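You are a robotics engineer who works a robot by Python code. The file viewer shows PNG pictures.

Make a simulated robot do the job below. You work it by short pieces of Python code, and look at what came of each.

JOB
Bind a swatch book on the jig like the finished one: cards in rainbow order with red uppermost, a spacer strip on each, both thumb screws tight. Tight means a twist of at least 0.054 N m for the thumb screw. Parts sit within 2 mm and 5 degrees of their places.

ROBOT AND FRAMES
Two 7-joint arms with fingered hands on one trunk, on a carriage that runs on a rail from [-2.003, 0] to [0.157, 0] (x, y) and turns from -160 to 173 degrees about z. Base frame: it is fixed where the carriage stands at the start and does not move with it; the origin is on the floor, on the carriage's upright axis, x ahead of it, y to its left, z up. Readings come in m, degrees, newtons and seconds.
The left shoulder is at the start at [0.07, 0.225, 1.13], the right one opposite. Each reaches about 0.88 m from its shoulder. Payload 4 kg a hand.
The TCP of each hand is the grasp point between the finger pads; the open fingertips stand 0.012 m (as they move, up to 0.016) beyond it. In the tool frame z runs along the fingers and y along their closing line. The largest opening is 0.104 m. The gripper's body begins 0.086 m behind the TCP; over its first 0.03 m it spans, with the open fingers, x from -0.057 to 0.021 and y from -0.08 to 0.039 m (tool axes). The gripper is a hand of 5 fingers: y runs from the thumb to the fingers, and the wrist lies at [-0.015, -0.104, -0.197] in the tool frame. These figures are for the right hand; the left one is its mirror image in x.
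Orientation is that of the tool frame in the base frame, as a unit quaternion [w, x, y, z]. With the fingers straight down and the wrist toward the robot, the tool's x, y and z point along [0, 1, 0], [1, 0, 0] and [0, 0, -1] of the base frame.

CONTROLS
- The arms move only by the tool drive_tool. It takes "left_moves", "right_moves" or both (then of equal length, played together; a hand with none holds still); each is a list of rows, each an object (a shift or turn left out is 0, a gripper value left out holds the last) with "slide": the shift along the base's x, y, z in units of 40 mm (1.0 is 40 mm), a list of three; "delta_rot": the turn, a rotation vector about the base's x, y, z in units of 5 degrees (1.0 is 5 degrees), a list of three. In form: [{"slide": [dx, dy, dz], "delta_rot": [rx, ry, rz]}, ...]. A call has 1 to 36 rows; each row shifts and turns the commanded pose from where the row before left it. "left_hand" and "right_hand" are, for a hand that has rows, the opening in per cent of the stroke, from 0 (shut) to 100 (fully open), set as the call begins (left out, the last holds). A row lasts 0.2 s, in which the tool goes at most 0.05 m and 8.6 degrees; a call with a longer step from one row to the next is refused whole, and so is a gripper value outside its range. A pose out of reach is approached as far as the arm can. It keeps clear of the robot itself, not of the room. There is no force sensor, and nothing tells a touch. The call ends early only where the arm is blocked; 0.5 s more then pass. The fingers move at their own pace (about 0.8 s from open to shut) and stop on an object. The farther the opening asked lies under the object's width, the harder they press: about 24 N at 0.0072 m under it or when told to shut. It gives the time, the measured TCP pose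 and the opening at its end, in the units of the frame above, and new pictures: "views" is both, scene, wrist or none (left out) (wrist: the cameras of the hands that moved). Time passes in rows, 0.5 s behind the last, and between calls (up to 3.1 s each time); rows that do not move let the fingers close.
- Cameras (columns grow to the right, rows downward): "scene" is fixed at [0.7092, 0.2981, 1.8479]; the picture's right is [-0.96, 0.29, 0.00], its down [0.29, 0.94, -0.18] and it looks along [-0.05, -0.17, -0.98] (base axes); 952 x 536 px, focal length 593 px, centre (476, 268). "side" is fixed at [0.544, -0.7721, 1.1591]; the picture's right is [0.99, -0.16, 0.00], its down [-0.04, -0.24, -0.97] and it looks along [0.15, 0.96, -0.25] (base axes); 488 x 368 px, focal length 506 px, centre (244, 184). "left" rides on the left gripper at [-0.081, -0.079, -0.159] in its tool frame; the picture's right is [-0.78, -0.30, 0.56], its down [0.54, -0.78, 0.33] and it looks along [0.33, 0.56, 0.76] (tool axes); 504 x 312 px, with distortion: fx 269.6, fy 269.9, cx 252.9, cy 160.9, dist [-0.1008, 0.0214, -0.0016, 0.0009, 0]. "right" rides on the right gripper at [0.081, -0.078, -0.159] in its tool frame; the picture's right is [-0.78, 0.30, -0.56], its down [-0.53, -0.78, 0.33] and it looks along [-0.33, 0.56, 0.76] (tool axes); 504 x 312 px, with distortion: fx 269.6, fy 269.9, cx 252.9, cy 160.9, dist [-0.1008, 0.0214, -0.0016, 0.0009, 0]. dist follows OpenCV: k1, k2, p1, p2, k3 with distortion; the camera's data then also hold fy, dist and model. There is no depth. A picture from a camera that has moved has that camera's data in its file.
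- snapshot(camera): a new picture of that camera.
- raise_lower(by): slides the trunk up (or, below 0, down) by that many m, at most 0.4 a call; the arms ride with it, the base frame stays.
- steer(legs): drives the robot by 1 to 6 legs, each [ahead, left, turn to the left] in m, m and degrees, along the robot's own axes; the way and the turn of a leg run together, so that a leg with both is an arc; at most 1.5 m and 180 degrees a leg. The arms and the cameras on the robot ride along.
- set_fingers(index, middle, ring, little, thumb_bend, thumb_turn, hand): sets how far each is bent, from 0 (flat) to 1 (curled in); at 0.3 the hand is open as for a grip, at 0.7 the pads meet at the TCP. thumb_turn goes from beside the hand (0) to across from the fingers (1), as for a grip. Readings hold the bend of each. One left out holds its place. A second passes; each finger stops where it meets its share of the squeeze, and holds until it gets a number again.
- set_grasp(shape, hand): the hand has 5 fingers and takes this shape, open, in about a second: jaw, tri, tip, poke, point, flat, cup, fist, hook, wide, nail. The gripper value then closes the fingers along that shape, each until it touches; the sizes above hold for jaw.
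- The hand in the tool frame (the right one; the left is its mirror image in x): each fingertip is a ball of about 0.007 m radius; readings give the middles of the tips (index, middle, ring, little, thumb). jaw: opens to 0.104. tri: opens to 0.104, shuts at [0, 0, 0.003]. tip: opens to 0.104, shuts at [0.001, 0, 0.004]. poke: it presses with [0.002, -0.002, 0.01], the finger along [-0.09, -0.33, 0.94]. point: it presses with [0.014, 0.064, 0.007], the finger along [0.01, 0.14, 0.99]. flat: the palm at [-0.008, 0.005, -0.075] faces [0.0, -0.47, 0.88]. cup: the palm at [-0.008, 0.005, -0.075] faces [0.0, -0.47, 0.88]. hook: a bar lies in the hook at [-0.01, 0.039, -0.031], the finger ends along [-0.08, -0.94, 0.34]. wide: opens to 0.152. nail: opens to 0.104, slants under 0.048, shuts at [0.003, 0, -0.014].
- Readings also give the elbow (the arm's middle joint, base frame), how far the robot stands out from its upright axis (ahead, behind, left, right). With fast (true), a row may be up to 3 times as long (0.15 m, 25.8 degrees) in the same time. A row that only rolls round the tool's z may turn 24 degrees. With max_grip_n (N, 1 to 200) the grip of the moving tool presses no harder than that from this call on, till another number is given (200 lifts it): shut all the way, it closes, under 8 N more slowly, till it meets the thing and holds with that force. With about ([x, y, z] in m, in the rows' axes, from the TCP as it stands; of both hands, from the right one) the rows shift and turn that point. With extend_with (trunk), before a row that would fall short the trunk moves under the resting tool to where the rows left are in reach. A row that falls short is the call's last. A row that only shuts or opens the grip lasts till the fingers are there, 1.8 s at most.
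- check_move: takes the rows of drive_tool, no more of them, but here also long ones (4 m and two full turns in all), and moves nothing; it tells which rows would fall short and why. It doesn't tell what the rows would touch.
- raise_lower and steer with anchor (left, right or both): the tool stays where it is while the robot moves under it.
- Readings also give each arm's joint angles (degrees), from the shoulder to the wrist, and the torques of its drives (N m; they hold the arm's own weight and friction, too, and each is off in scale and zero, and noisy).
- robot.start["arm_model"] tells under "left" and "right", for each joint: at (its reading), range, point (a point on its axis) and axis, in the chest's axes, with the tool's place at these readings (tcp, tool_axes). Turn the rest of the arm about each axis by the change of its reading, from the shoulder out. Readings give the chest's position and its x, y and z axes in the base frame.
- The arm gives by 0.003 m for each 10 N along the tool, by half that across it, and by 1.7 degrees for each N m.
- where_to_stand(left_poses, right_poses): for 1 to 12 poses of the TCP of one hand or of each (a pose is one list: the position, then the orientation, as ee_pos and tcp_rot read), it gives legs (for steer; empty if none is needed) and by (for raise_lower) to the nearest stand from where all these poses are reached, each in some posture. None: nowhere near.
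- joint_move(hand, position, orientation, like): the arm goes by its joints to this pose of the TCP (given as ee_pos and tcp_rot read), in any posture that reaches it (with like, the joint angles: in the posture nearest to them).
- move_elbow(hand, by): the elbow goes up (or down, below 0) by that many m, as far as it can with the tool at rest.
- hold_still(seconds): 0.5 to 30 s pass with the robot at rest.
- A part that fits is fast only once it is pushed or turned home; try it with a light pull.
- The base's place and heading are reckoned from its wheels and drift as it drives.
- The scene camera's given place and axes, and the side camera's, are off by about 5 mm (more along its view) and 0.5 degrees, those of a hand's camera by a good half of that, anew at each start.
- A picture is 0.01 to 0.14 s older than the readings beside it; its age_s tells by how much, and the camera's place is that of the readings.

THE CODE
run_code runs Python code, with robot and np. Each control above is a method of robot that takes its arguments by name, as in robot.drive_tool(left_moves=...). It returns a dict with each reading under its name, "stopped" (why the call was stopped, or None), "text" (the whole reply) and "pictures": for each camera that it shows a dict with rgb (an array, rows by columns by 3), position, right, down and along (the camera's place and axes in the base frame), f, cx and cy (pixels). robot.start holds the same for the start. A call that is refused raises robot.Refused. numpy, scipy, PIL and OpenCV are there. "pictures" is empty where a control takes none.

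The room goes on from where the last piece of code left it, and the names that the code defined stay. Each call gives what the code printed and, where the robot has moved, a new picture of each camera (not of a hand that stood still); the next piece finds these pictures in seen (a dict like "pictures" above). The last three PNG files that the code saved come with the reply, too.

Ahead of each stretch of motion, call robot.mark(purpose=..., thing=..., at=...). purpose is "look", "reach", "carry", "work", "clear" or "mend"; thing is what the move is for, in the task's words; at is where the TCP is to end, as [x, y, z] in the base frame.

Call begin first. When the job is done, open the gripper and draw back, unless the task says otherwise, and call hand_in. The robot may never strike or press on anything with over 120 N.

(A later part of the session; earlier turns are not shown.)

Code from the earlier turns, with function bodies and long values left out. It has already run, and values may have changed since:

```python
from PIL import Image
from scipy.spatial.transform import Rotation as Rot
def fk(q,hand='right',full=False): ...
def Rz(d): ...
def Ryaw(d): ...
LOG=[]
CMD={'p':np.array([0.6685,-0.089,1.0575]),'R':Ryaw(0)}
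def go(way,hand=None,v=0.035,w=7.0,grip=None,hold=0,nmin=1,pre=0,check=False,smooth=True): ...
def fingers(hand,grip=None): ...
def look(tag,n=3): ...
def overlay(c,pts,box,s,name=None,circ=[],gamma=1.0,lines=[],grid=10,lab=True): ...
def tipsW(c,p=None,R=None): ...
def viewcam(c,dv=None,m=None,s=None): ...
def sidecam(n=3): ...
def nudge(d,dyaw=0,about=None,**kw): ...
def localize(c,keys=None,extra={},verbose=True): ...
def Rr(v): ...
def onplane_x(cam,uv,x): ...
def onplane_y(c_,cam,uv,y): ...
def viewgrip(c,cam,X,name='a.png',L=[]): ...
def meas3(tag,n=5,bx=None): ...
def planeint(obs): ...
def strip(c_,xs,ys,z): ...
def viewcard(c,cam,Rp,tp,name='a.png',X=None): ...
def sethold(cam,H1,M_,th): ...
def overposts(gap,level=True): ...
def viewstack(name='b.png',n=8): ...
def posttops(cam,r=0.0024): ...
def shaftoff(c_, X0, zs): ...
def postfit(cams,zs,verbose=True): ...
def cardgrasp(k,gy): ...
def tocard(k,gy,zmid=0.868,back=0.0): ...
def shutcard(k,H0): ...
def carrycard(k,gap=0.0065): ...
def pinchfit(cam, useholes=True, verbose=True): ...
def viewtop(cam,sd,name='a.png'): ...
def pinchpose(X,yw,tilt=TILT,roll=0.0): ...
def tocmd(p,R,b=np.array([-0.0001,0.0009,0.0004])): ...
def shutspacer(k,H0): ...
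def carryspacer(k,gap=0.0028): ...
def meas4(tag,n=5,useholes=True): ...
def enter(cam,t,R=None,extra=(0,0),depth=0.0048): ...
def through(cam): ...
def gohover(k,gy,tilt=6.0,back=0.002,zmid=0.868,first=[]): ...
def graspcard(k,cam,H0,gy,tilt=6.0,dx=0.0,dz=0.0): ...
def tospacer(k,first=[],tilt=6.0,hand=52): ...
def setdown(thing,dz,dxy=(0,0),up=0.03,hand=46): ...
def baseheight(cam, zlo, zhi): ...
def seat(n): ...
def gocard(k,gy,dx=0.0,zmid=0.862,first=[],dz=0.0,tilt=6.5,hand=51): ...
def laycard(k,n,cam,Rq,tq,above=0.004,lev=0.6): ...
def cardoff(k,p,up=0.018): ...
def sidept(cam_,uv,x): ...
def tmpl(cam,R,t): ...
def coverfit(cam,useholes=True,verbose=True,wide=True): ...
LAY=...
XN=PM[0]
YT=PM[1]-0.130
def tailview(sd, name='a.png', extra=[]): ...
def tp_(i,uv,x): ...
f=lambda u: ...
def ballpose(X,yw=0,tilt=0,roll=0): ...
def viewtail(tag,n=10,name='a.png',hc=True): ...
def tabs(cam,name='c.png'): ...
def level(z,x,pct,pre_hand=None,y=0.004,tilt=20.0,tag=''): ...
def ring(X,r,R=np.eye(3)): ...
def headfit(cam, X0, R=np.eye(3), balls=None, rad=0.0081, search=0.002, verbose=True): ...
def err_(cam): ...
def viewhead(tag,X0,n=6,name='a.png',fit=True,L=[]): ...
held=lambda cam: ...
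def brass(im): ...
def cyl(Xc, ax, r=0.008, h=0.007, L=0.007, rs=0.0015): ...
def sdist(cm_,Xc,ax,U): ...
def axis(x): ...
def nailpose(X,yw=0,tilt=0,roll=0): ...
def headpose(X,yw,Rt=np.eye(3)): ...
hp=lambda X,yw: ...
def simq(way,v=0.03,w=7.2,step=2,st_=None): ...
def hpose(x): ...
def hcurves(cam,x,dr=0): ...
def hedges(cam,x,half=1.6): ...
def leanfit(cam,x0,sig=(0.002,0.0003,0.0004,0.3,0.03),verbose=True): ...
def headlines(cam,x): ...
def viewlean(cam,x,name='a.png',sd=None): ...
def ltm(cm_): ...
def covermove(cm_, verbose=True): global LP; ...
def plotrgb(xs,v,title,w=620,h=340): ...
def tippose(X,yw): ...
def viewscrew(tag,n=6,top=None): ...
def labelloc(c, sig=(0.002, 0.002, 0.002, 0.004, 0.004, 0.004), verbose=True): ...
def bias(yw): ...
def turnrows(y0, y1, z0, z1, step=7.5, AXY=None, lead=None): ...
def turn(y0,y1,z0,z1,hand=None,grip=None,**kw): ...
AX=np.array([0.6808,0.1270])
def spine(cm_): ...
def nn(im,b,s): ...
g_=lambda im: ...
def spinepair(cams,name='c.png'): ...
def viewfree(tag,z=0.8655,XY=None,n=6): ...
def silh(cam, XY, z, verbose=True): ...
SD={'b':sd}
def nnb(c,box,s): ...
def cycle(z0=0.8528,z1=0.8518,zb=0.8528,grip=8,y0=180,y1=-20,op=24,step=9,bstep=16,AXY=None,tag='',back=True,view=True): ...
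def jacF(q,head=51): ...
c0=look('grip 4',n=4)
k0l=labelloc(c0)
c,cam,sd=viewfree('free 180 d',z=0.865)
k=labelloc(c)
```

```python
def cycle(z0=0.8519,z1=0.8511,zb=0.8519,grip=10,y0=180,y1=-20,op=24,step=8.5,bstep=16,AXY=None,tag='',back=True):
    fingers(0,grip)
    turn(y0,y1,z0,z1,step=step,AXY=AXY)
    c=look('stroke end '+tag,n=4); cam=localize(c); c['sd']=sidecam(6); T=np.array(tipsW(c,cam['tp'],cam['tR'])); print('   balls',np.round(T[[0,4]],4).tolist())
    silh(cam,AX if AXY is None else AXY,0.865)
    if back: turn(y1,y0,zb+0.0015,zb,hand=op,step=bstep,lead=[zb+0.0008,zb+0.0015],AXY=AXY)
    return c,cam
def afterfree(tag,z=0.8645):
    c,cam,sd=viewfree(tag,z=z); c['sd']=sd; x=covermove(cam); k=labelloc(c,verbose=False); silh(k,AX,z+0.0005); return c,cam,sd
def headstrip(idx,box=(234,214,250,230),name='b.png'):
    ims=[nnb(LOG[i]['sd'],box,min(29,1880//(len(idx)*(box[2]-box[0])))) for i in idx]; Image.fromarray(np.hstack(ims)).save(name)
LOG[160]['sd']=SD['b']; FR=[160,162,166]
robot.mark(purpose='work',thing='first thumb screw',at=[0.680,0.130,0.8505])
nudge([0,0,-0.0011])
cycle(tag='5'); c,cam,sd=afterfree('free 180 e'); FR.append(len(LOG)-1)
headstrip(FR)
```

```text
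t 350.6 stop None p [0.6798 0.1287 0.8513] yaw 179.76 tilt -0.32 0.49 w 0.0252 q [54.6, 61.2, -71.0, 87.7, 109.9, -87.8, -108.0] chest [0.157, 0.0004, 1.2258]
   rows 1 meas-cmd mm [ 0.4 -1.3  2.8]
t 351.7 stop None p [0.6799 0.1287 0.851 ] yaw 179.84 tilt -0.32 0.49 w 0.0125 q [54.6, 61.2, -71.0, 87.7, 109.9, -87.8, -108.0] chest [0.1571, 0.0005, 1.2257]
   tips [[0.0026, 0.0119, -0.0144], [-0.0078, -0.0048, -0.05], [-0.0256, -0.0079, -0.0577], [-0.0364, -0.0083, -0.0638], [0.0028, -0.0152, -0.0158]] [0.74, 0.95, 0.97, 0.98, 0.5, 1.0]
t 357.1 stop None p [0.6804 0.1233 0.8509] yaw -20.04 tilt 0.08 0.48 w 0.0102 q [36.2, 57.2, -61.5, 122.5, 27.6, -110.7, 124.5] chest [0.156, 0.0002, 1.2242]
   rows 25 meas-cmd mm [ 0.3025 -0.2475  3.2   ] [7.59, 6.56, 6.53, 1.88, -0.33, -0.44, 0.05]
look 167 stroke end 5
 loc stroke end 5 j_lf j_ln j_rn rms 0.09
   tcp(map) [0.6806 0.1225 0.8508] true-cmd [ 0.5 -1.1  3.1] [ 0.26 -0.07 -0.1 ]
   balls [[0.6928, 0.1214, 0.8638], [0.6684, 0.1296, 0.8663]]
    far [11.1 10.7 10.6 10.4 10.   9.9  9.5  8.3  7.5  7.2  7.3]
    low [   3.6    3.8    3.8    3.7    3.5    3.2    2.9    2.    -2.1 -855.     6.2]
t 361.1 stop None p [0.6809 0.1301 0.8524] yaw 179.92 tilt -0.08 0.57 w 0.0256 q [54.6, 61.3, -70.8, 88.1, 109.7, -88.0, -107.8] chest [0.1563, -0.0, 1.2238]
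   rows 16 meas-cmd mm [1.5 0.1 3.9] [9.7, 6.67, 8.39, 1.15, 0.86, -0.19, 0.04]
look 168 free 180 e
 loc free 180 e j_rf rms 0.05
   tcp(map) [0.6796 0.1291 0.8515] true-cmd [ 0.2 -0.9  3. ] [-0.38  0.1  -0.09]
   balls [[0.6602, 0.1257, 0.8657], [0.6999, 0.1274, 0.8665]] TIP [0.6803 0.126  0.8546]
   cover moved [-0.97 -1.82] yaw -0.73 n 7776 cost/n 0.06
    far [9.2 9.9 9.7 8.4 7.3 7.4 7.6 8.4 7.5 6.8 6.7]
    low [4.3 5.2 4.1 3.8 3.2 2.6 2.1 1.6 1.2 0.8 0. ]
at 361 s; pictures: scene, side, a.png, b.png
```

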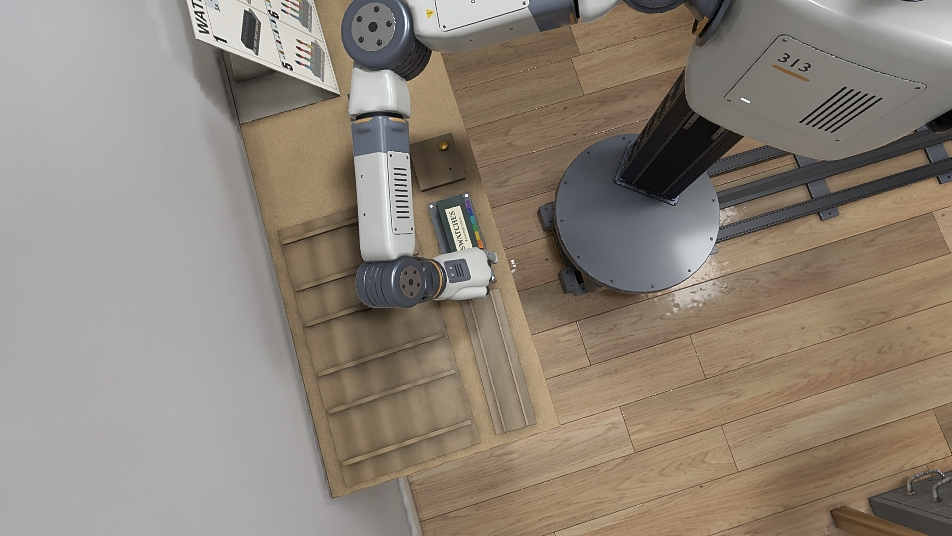

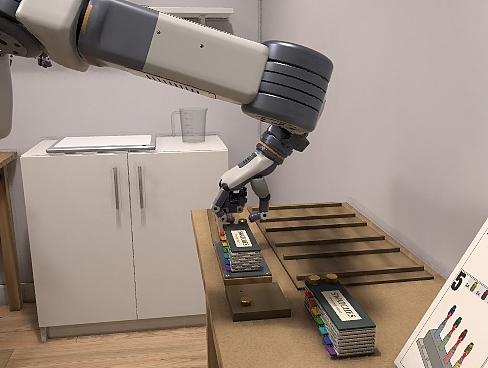

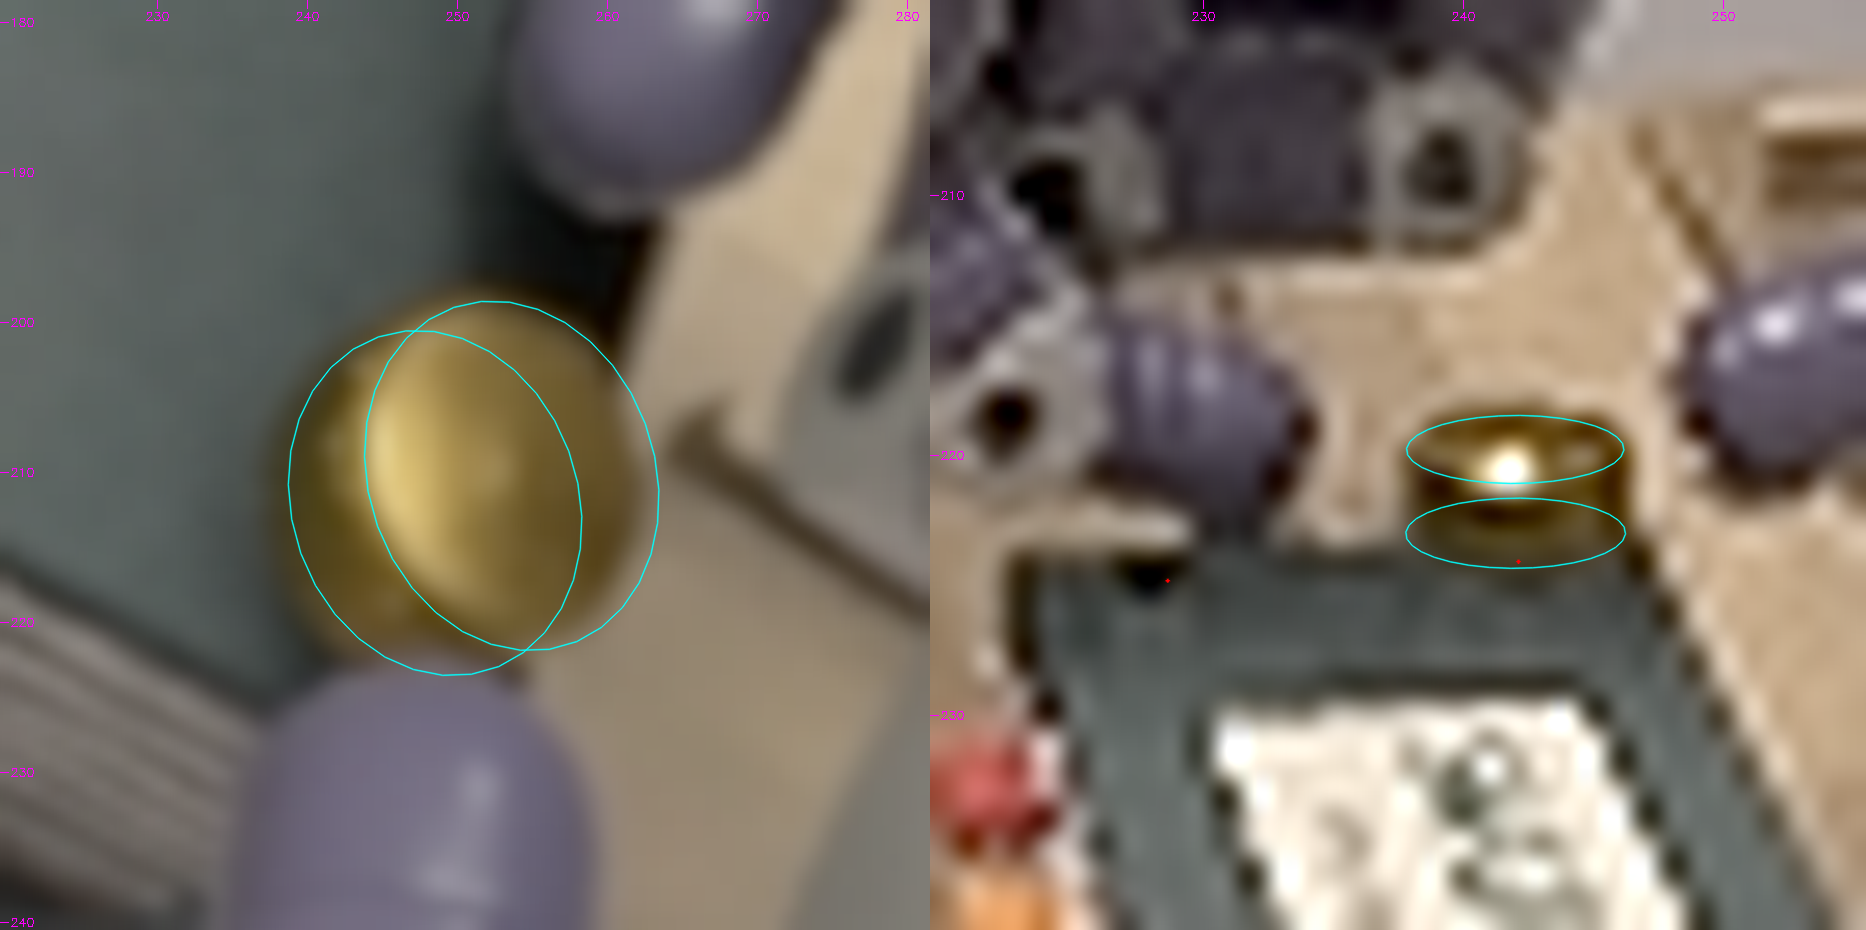

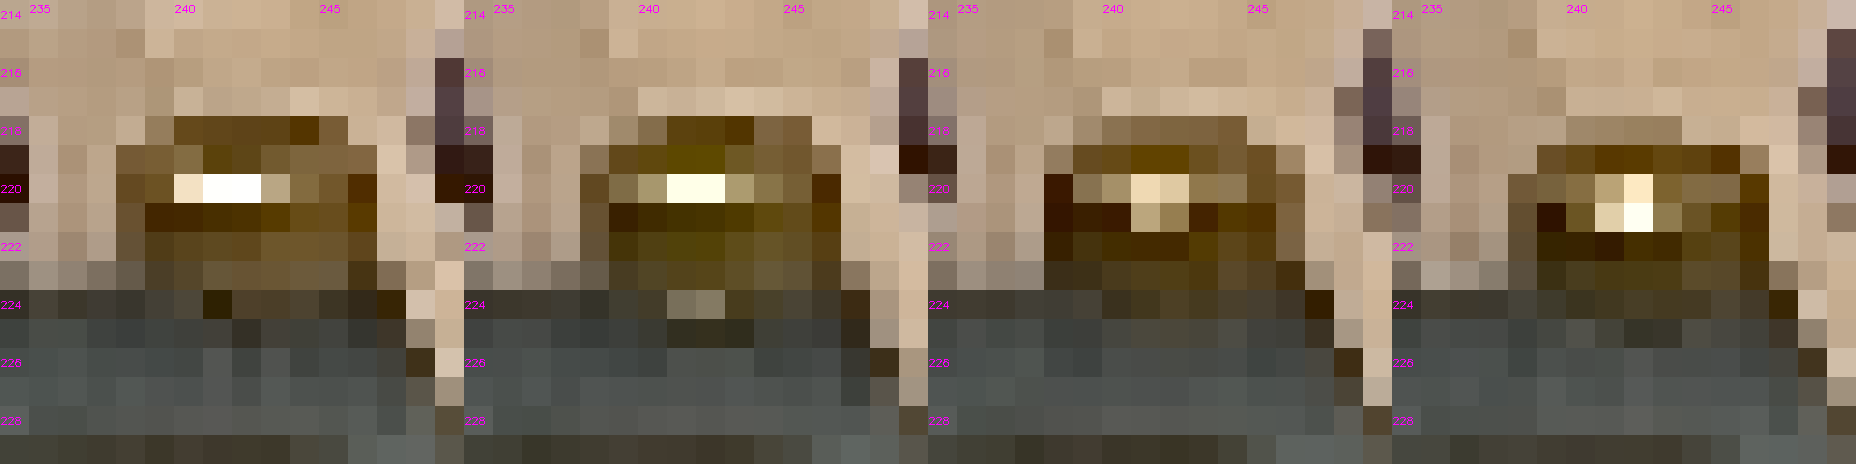

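```python
def rebase(d): CMD['p']=CMD['p']+np.array(d,float)
rebase([-0.0001,-0.0012,0.0026]); AX=np.array([0.6810,0.1271])
robot.mark(purpose='work',thing='first thumb screw',at=[0.680,0.130,0.8505])
nudge([0.0002,0.0003,-0.0009])
cycle(z0=0.8533,z1=0.8527,zb=0.8535,tag='6'); c,cam,sd=afterfree('free 180 f'); FR.append(len(LOG)-1); silh(cam,AX,0.865)
headstrip(FR[1:])
```

```text
t 361.7 stop None p [0.681  0.129  0.8501] yaw 179.76 tilt -0.16 0.32 w 0.0256 q [54.4, 61.3, -70.7, 88.0, 109.8, -87.7, -107.9] chest [0.1563, -0.0002, 1.2238]
   rows 1 meas-cmd mm [ 1.5 -0.1 -0.1]
t 363.2 stop None p [0.6812 0.1291 0.8502] yaw 179.76 tilt -0.08 0.24 w 0.011 q [54.4, 61.3, -70.7, 88.0, 109.8, -87.7, -107.9] chest [0.1563, -0.0001, 1.2238]
   tips [[0.0033, 0.0119, -0.0144], [-0.0087, -0.0044, -0.0521], [-0.025, -0.0072, -0.0602], [-0.0351, -0.0084, -0.0664], [0.0037, -0.0139, -0.0156]] [0.74, 0.96, 0.98, 0.99, 0.5, 1.0]
t 368.7 stop None p [0.6814 0.1241 0.8504] yaw -19.95 tilt -0.10 0.35 w 0.0108 q [36.9, 57.2, -62.7, 122.3, 27.4, -110.4, 125.1] chest [0.1562, 0.0006, 1.2247]
   rows 25 meas-cmd mm [1.1025 0.4525 1.1   ] [7.64, 5.45, 5.61, 1.65, -0.18, -0.44, 0.03]
look 169 stroke end 6
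 loc stroke end 6 j_lf j_ln j_rn rms 0.20
   tcp(map) [0.6808 0.1232 0.8502] true-cmd [ 0.5 -0.5  0.9] [ 0.3  -0.24 -0.  ]
   balls [[0.693, 0.1221, 0.8646], [0.6681, 0.1298, 0.8669]]
    far [10.9 10.4 10.2 10.3 10.   9.9  9.5  8.6  7.9  7.6  7.3]
    low [   3.3    3.7    3.6    3.5    3.4    3.2    3.     2.4   -1.1 -855.     6.3]
t 372.6 stop None p [0.6802 0.1305 0.8507] yaw 180.00 tilt 0.00 0.32 w 0.0253 q [55.8, 61.2, -72.9, 87.7, 110.2, -87.0, -108.5] chest [0.1564, -0.0001, 1.2254]
   rows 16 meas-cmd mm [0.6 0.4 0.6] [11.22, 4.72, 7.89, 0.74, 0.7, -0.29, 0.12]
look 170 free 180 f
 loc free 180 f j_rf rms 0.02
   tcp(map) [0.6797 0.1304 0.8511] true-cmd [0.1 0.3 1. ] [-0.23  0.01 -0.01]
   balls [[0.6596, 0.1282, 0.8638], [0.7013, 0.1285, 0.8665]] TIP [0.6804 0.1273 0.8542]
   cover moved [-0.75 -1.35] yaw -0.93 n 7776 cost/n 0.06
    far [9.4 9.3 8.9 8.5 7.7 7.5 7.6 8.4 8.  7.3 7. ]
    low [5.  3.9 3.9 3.2 3.1 2.7 2.3 1.8 1.5 0.9 0.3]
    far [5.7 6.9 7.8 7.7 7.6 7.  7.1 7.4 8.5 8.6 8.2]
    low [5.3 4.7 2.9 3.2 1.9 1.9 1.7 1.7 1.5 1.3 1. ]
at 373 s; pictures: scene, side, a.png, b.png
```

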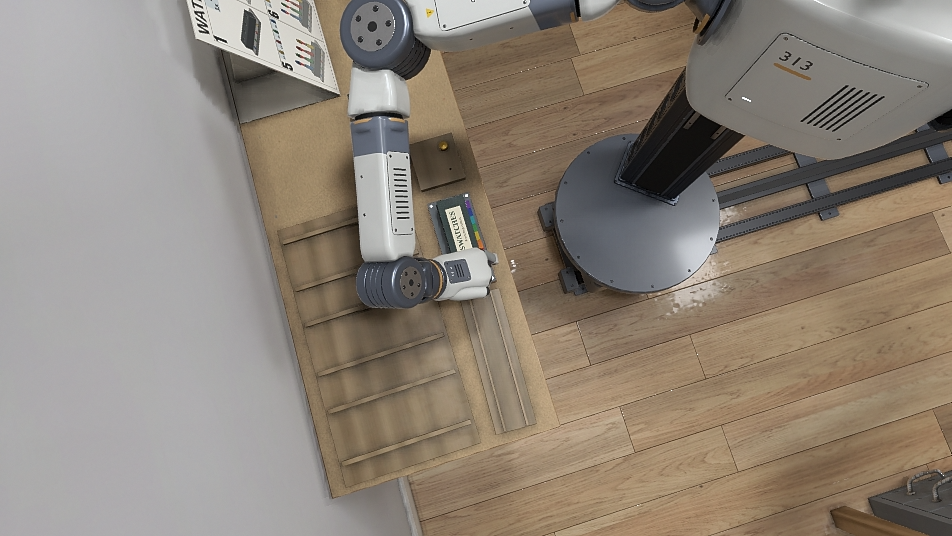

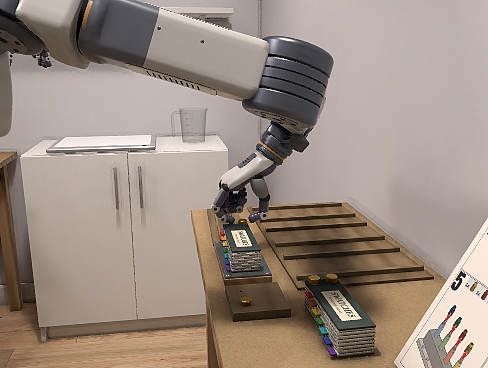

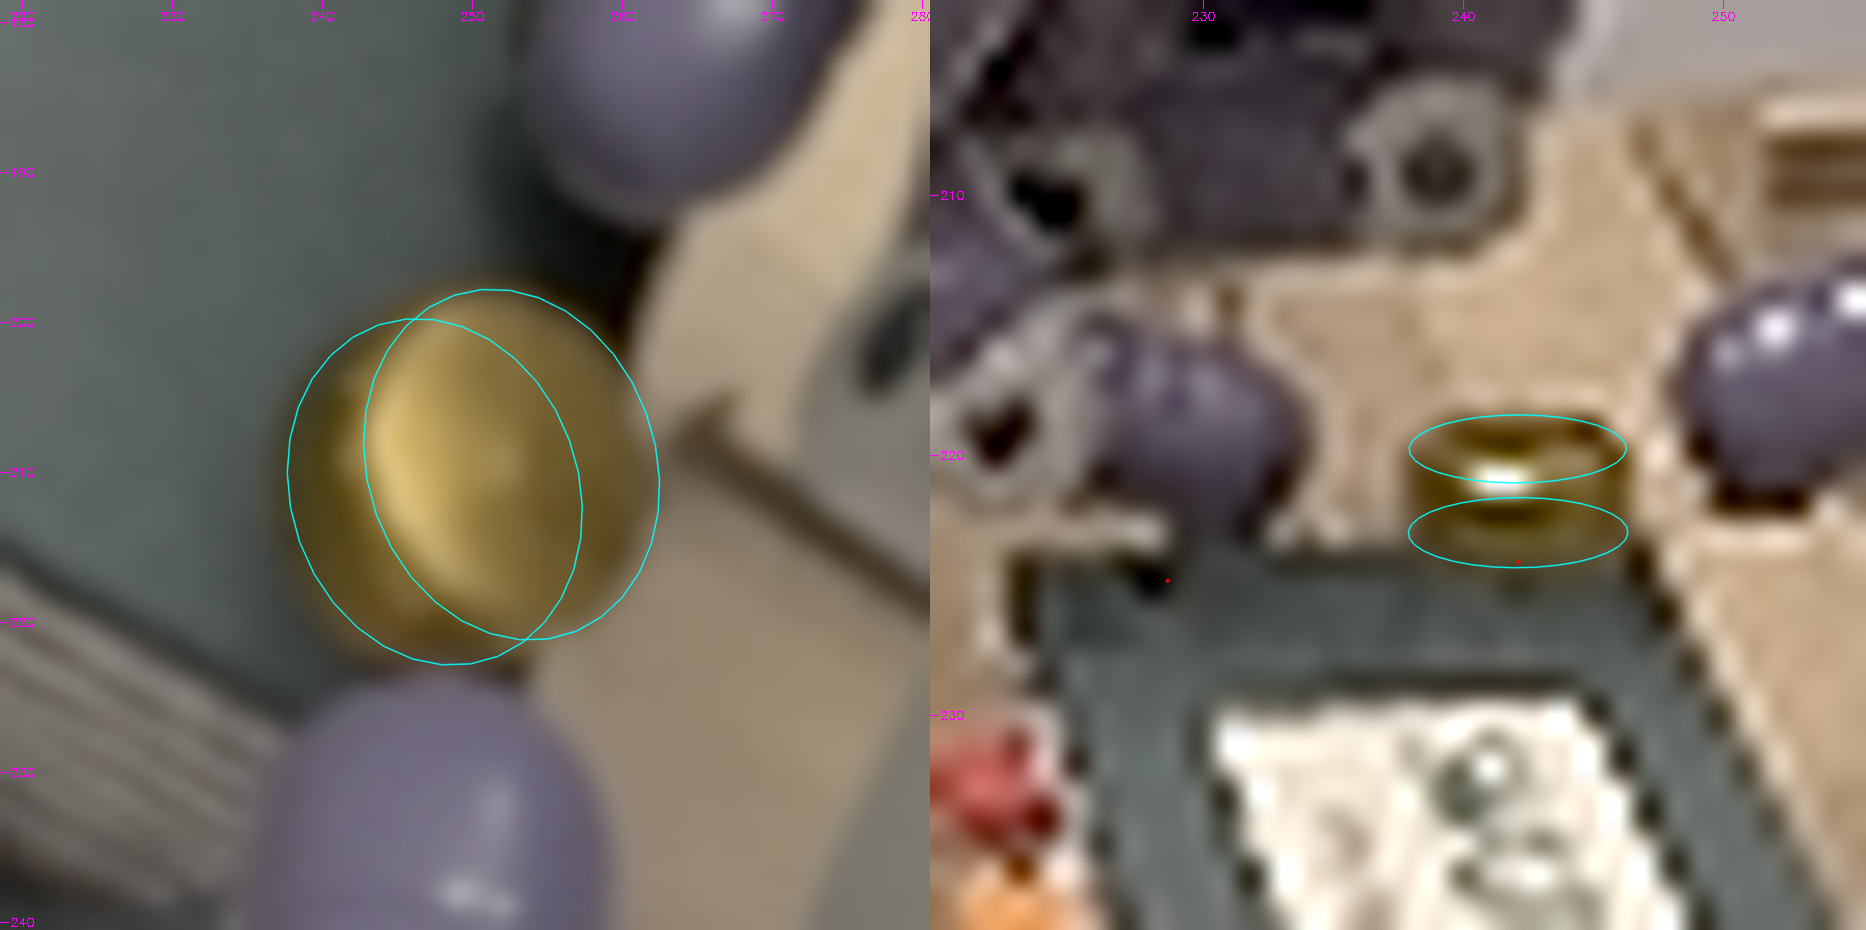

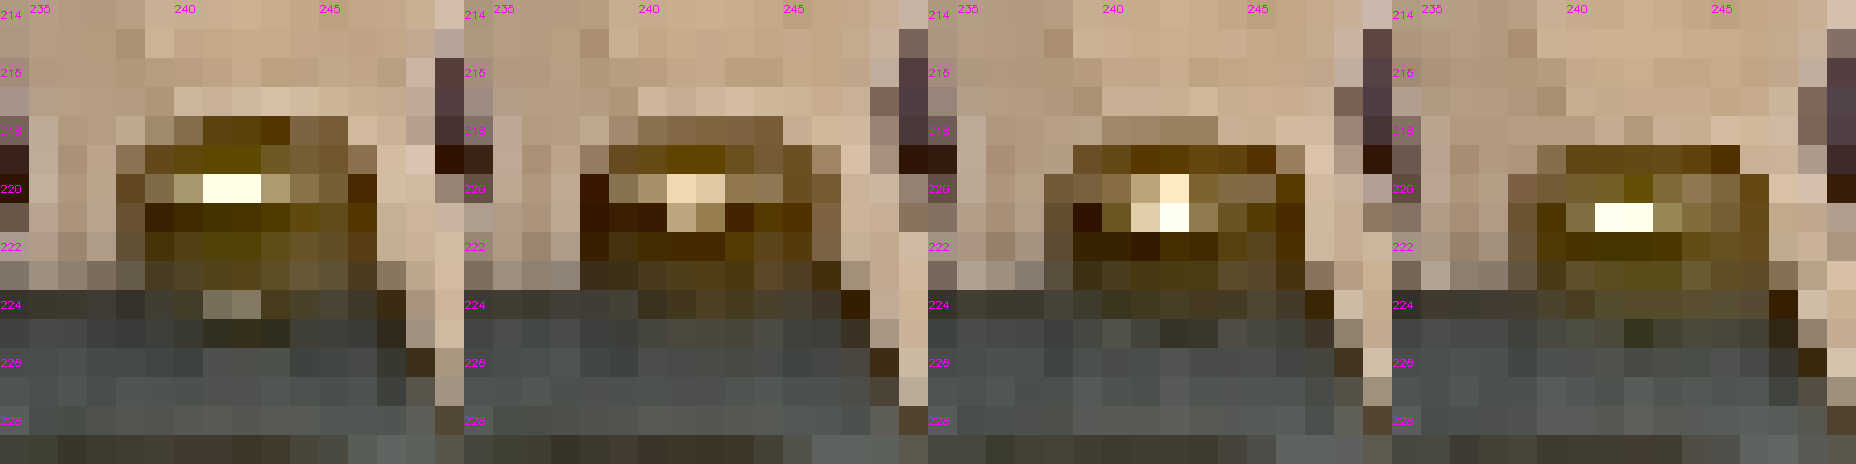

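```python
print(LAY, XN, YT)
sd=sidecam(12); tailview(sd,'a.png'); 
try: print(tabs(sd))
except Exception as e: print('tabs',e)
Image.fromarray(np.hstack([overlay(LOG[160]['sd'],{},(208,208,276,284),13,None,gamma=0.7),overlay(sd,{},(208,208,276,284),13,None,gamma=0.7)])).save('c.png')
```

```text
{'back': 0.818, 'violet': 0.8217, 'blue': 0.8263, 'cyan': 0.831, 'green': 0.8356, 'yellow': 0.8403, 'orange': 0.845, 'red': 0.8498, 'front': 0.855} 0.668066514160774 -0.003141779128537886
   tabs outer/inner {'violet': '-0.7/-0.2', 'blue': '0.2/-1.8', 'cyan': '-0.1/-1.1', 'green': '-0.1/-0.6', 'yellow': '0.6/-0.2', 'orange': '-0.7/1.0', 'red': '-0.8/0.8'}
{'violet': (np.float64(0.635299999999999), np.float64(0.643799999999998)), 'blue': (np.float64(0.6361999999999989), np.float64(0.6422499999999982)), 'cyan': (np.float64(0.6359499999999989), np.float64(0.6429499999999981)), 'green': (np.float64(0.6359499999999989), np.float64(0.6433999999999981)), 'yellow': (np.float64(0.6365999999999988), np.float64(0.643799999999998)), 'orange': (np.float64(0.635299999999999), np.float64(0.6449999999999979)), 'red': (np.float64(0.635249999999999), np.float64(0.6447999999999979))}
at 373 s; pictures: a.png, c.png
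```

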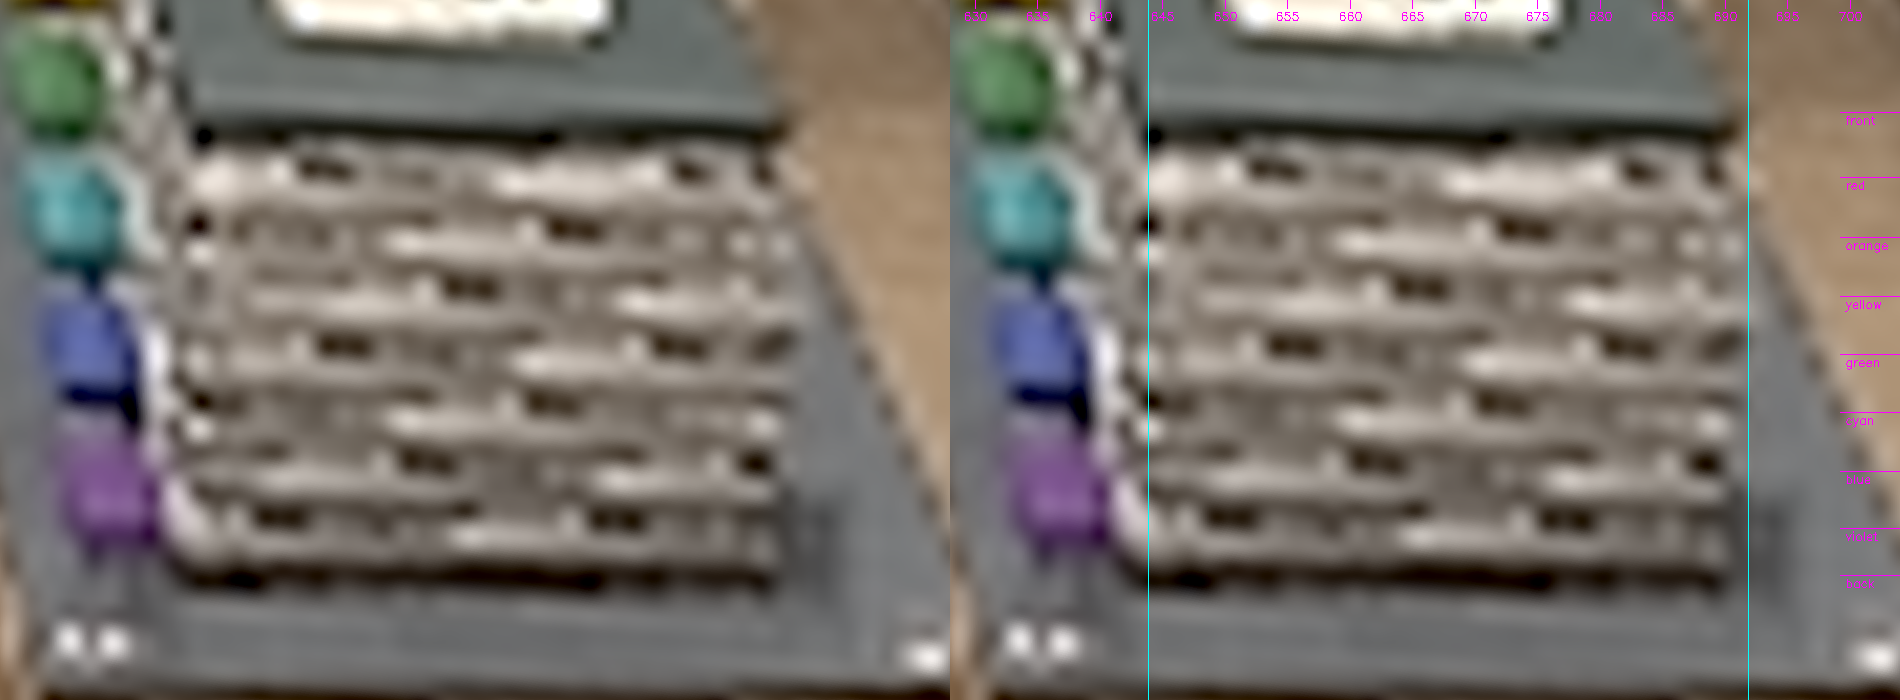

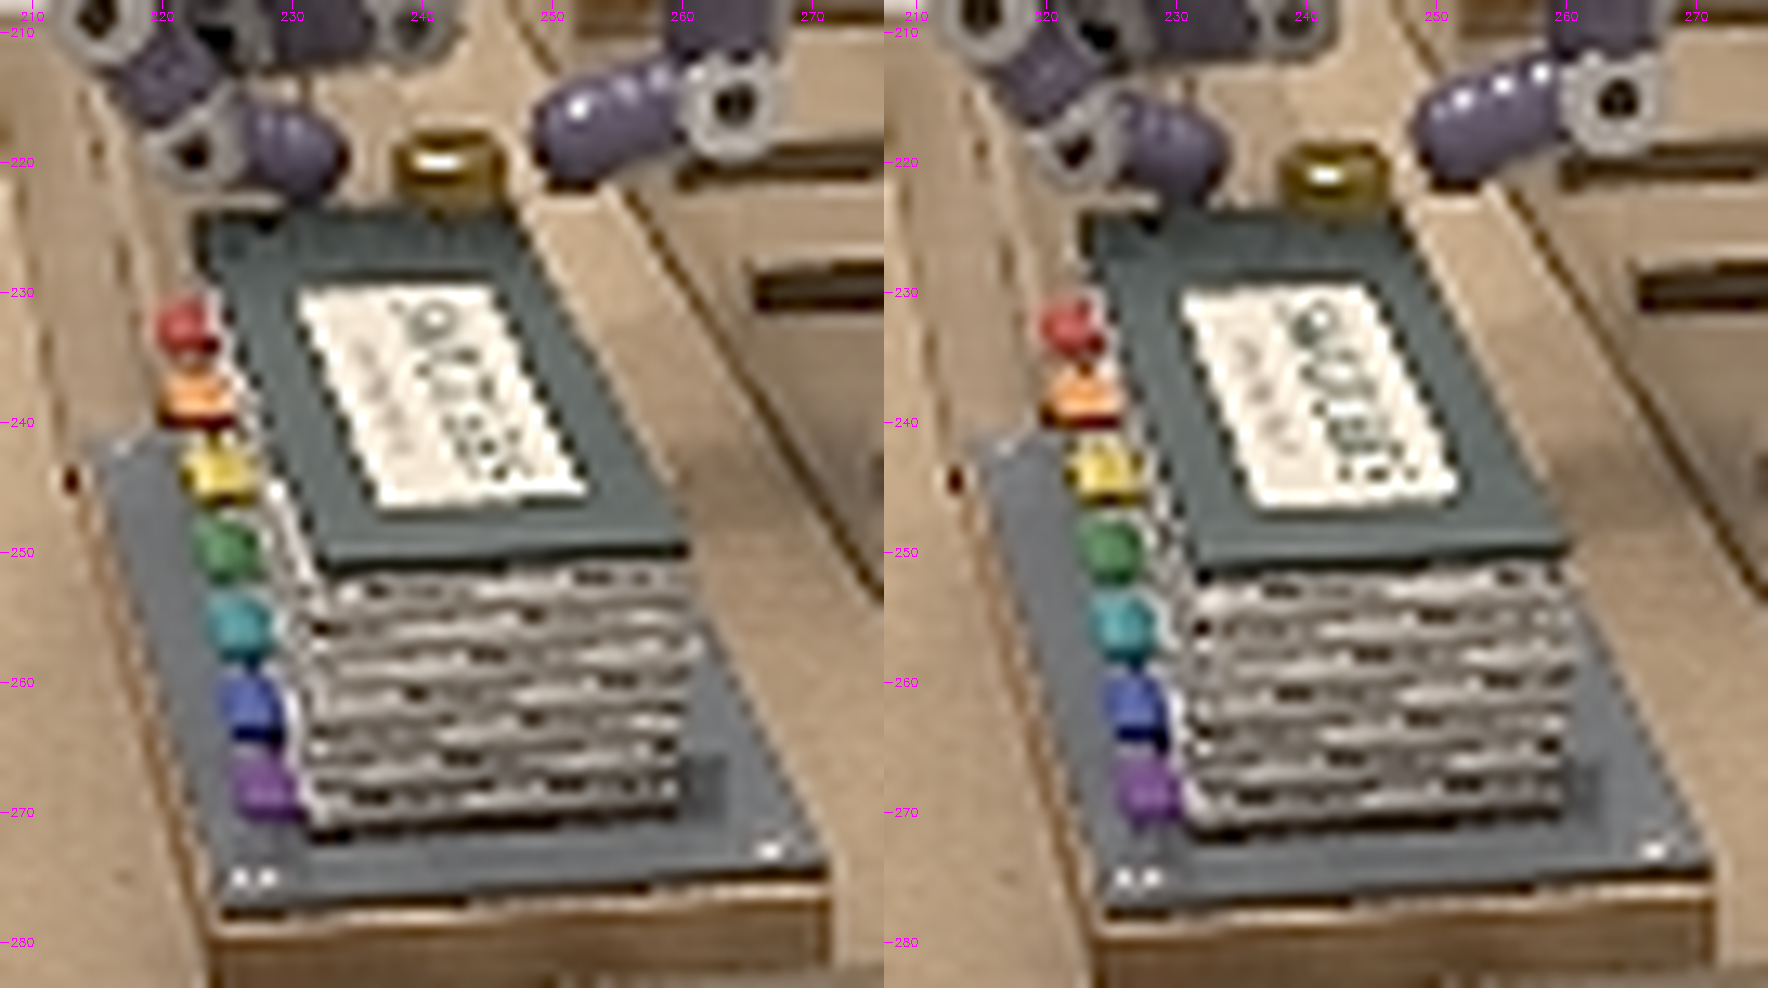

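```python
PCN=np.array([0.0031,-0.0009,-0.0143]); TILT=[-3.5]
def tippose(X,yw):
    R=Ryaw(yw)@Rot.from_euler('x',TILT[0],degrees=True).as_matrix(); return np.array(X)+[0,0,0.0112]-R@PCN,R
def bias(yw): return np.array([np.interp(yw,[-20,90,180],[0.0005,0.0004,0.0003]),np.interp(yw,[-20,90,180],[-0.0005,-0.0001,0.0001]),0.0007])
p,R=tippose([AX[0],AX[1],0.8527],180); print(p,[np.round(p+R@np.array(t),4) for t in ([0.0032,0.012,-0.0131],[0.003,-0.0142,-0.0153])])
sv=dict(CMD); rows,p,R=turnrows(180,-20,0.8527,0.8520,step=8.5,lead=[0.8527]); print(robot.check_move(right_moves=rows)['text'])
```

```text
[0.6792 0.1302 0.8497] [array([0.6681, 0.127 , 0.8635]), array([0.6943, 0.1272, 0.8641])]
every row is in reach
right fingertips at the last pose, as now bent (base frame): [[0.701, 0.119, 0.864], [0.672, 0.118, 0.896], [0.663, 0.104, 0.904], [0.658, 0.094, 0.911], [0.662, 0.133, 0.864]]
at 373 s; pictures: scene, side
```

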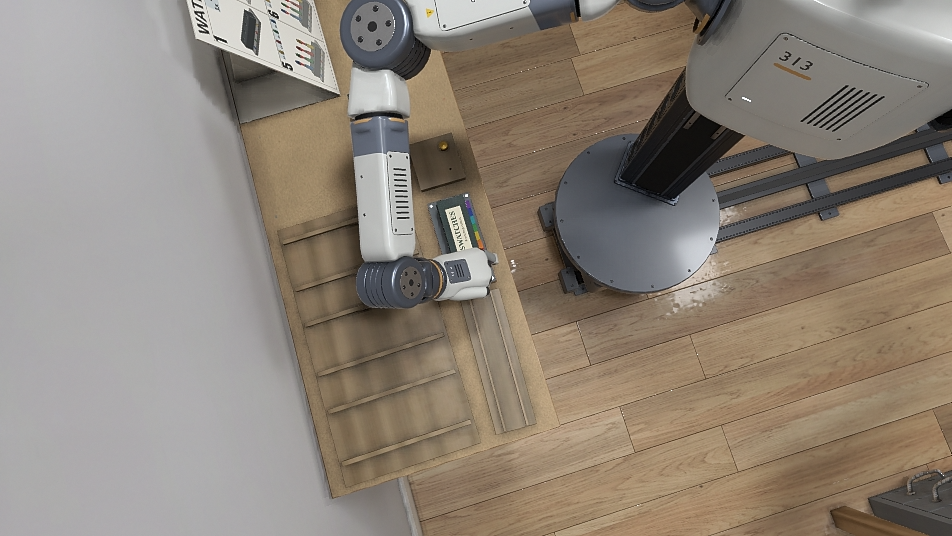

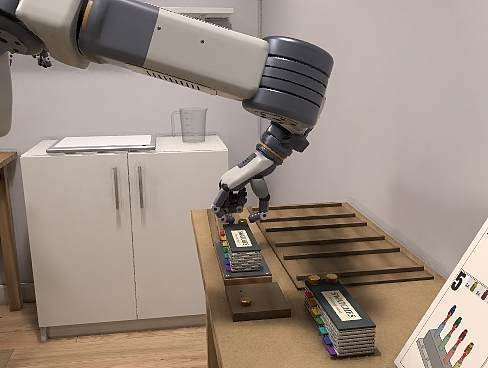

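```python
def backturn(y1,y0,zb,op=24,bstep=16,AXY=None,up=0.0015):
    try: return turn(y1,y0,zb+up,zb,hand=op,step=bstep,lead=[zb+up/2,zb+up],AXY=AXY)
    except robot.Refused as e:
        print('refused:',str(e)[:150]); return turn(y1,y0,zb+up,zb,hand=op,step=8.5,lead=[zb+up/2,zb+up],AXY=AXY)
def stroke(z0,z1,grip=10,y0=180,y1=-20,step=8.5,AXY=None,tag='',zh=0.864):
    fingers(0,grip); turn(y0,y1,z0,z1,step=step,AXY=AXY)
    c=look('stroke end '+tag,n=4); cam=localize(c); c['sd']=sidecam(6); T=np.array(tipsW(c,cam['tp'],cam['tR'])); print('   balls',np.round(T[[0,4]],4).tolist(),'tips',np.round(1000*np.array(c['r']['right_fingertips']),1)[[0,4]].tolist())
    silh(cam,AX if AXY is None else AXY,zh); return c,cam
robot.mark(purpose='work',thing='first thumb screw',at=[0.679,0.130,0.8497])
go(tocmd(*tippose([AX[0],AX[1],0.8528],180),bias(180)),nmin=1)
ce,came=stroke(0.8526,0.8520,tag='7')
backturn(-20,180,0.8527); c,cam,sd=afterfree('free 180 g',z=0.864); FR.append(len(LOG)-1); silh(cam,AX,0.864)
headstrip(FR[-4:])
```

```text
t 373.3 stop None p [0.6795 0.1299 0.85  ] yaw 179.83 tilt -3.40 0.33 w 0.0253 q [55.2, 60.3, -72.4, 84.7, 113.1, -88.8, -110.6] chest [0.1568, 0.0, 1.2254]
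   rows 1 meas-cmd mm [ 0.5713 -0.2     0.9184]
t 374.8 stop None p [0.6797 0.1301 0.8503] yaw 179.82 tilt -3.40 0.49 w 0.0101 q [55.3, 60.2, -72.4, 84.6, 113.0, -88.8, -110.5] chest [0.1565, 0.0, 1.2254]
   tips [[0.0032, 0.0127, -0.0127], [-0.0085, -0.0036, -0.0526], [-0.0254, -0.0068, -0.06], [-0.0363, -0.0066, -0.0671], [0.0031, -0.0143, -0.0152]] [0.74, 0.97, 0.98, 1.0, 0.5, 1.0]
t 380.2 stop None p [0.6818 0.1241 0.8504] yaw -20.22 tilt -3.60 0.56 w 0.0105 q [35.4, 55.0, -62.1, 122.2, 22.7, -114.0, 124.5] chest [0.1569, 0.0002, 1.2233]
   rows 25 meas-cmd mm [0.6958 0.0189 2.1184] [7.22, 5.84, 6.64, 2.14, -0.59, -0.18, -0.01]
look 171 stroke end 7
 loc stroke end 7 j_lf j_ln j_rn rms 0.12
   tcp(map) [0.6812 0.1235 0.8499] true-cmd [ 0.1 -0.6  1.6] [ 0.36 -0.27 -0.23]
   balls [[0.6929, 0.123, 0.8658], [0.6678, 0.1316, 0.8639]] tips [[3.7, 12.1, -15.2], [3.1, -14.5, -14.9]]
    far [6.4 6.1 6.1 6.4 6.7 6.5 6.6 6.3 6.  5.7 5.9]
    low [-1.8 -1.6 -1.2 -1.  -0.7 -0.5 -0.8 -2.2  4.3  5.6  0.9]
t 384.5 stop None p [0.6803 0.1293 0.851 ] yaw -179.93 tilt -3.81 0.24 w 0.0246 q [56.4, 60.3, -74.0, 84.3, 114.0, -88.7, -111.2] chest [0.1577, -0.0002, 1.2261]
   rows 16 meas-cmd mm [ 1.3713 -0.8     2.0184] [10.3, 5.77, 8.49, 1.21, 0.84, -0.3, 0.11]
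look 172 free 180 g
 loc free 180 g j_rf rms 0.03
   tcp(map) [0.6791 0.13   0.8504] true-cmd [ 0.2 -0.1  1.4] [-0.18  0.24  0.01]
   balls [[0.6593, 0.1274, 0.8655], [0.6999, 0.1282, 0.8636]] TIP [0.68   0.1269 0.8535]
   cover moved [-0.98  0.13] yaw -0.27 n 7776 cost/n 0.06
    far [8.5 8.2 7.3 6.7 6.1 6.2 6.8 7.6 7.5 7.3 7. ]
    low [2.6 2.7 2.4 2.2 2.1 1.8 1.4 1.2 0.9 0.3 0.2]
    far [8.4 8.7 8.2 7.7 7.1 6.9 7.5 8.3 8.3 8.3 8. ]
    low [2.9 2.7 2.5 2.8 2.7 2.5 2.2 2.1 1.8 1.3 1.5]
at 385 s; pictures: scene, right, side, a.png, b.png
```

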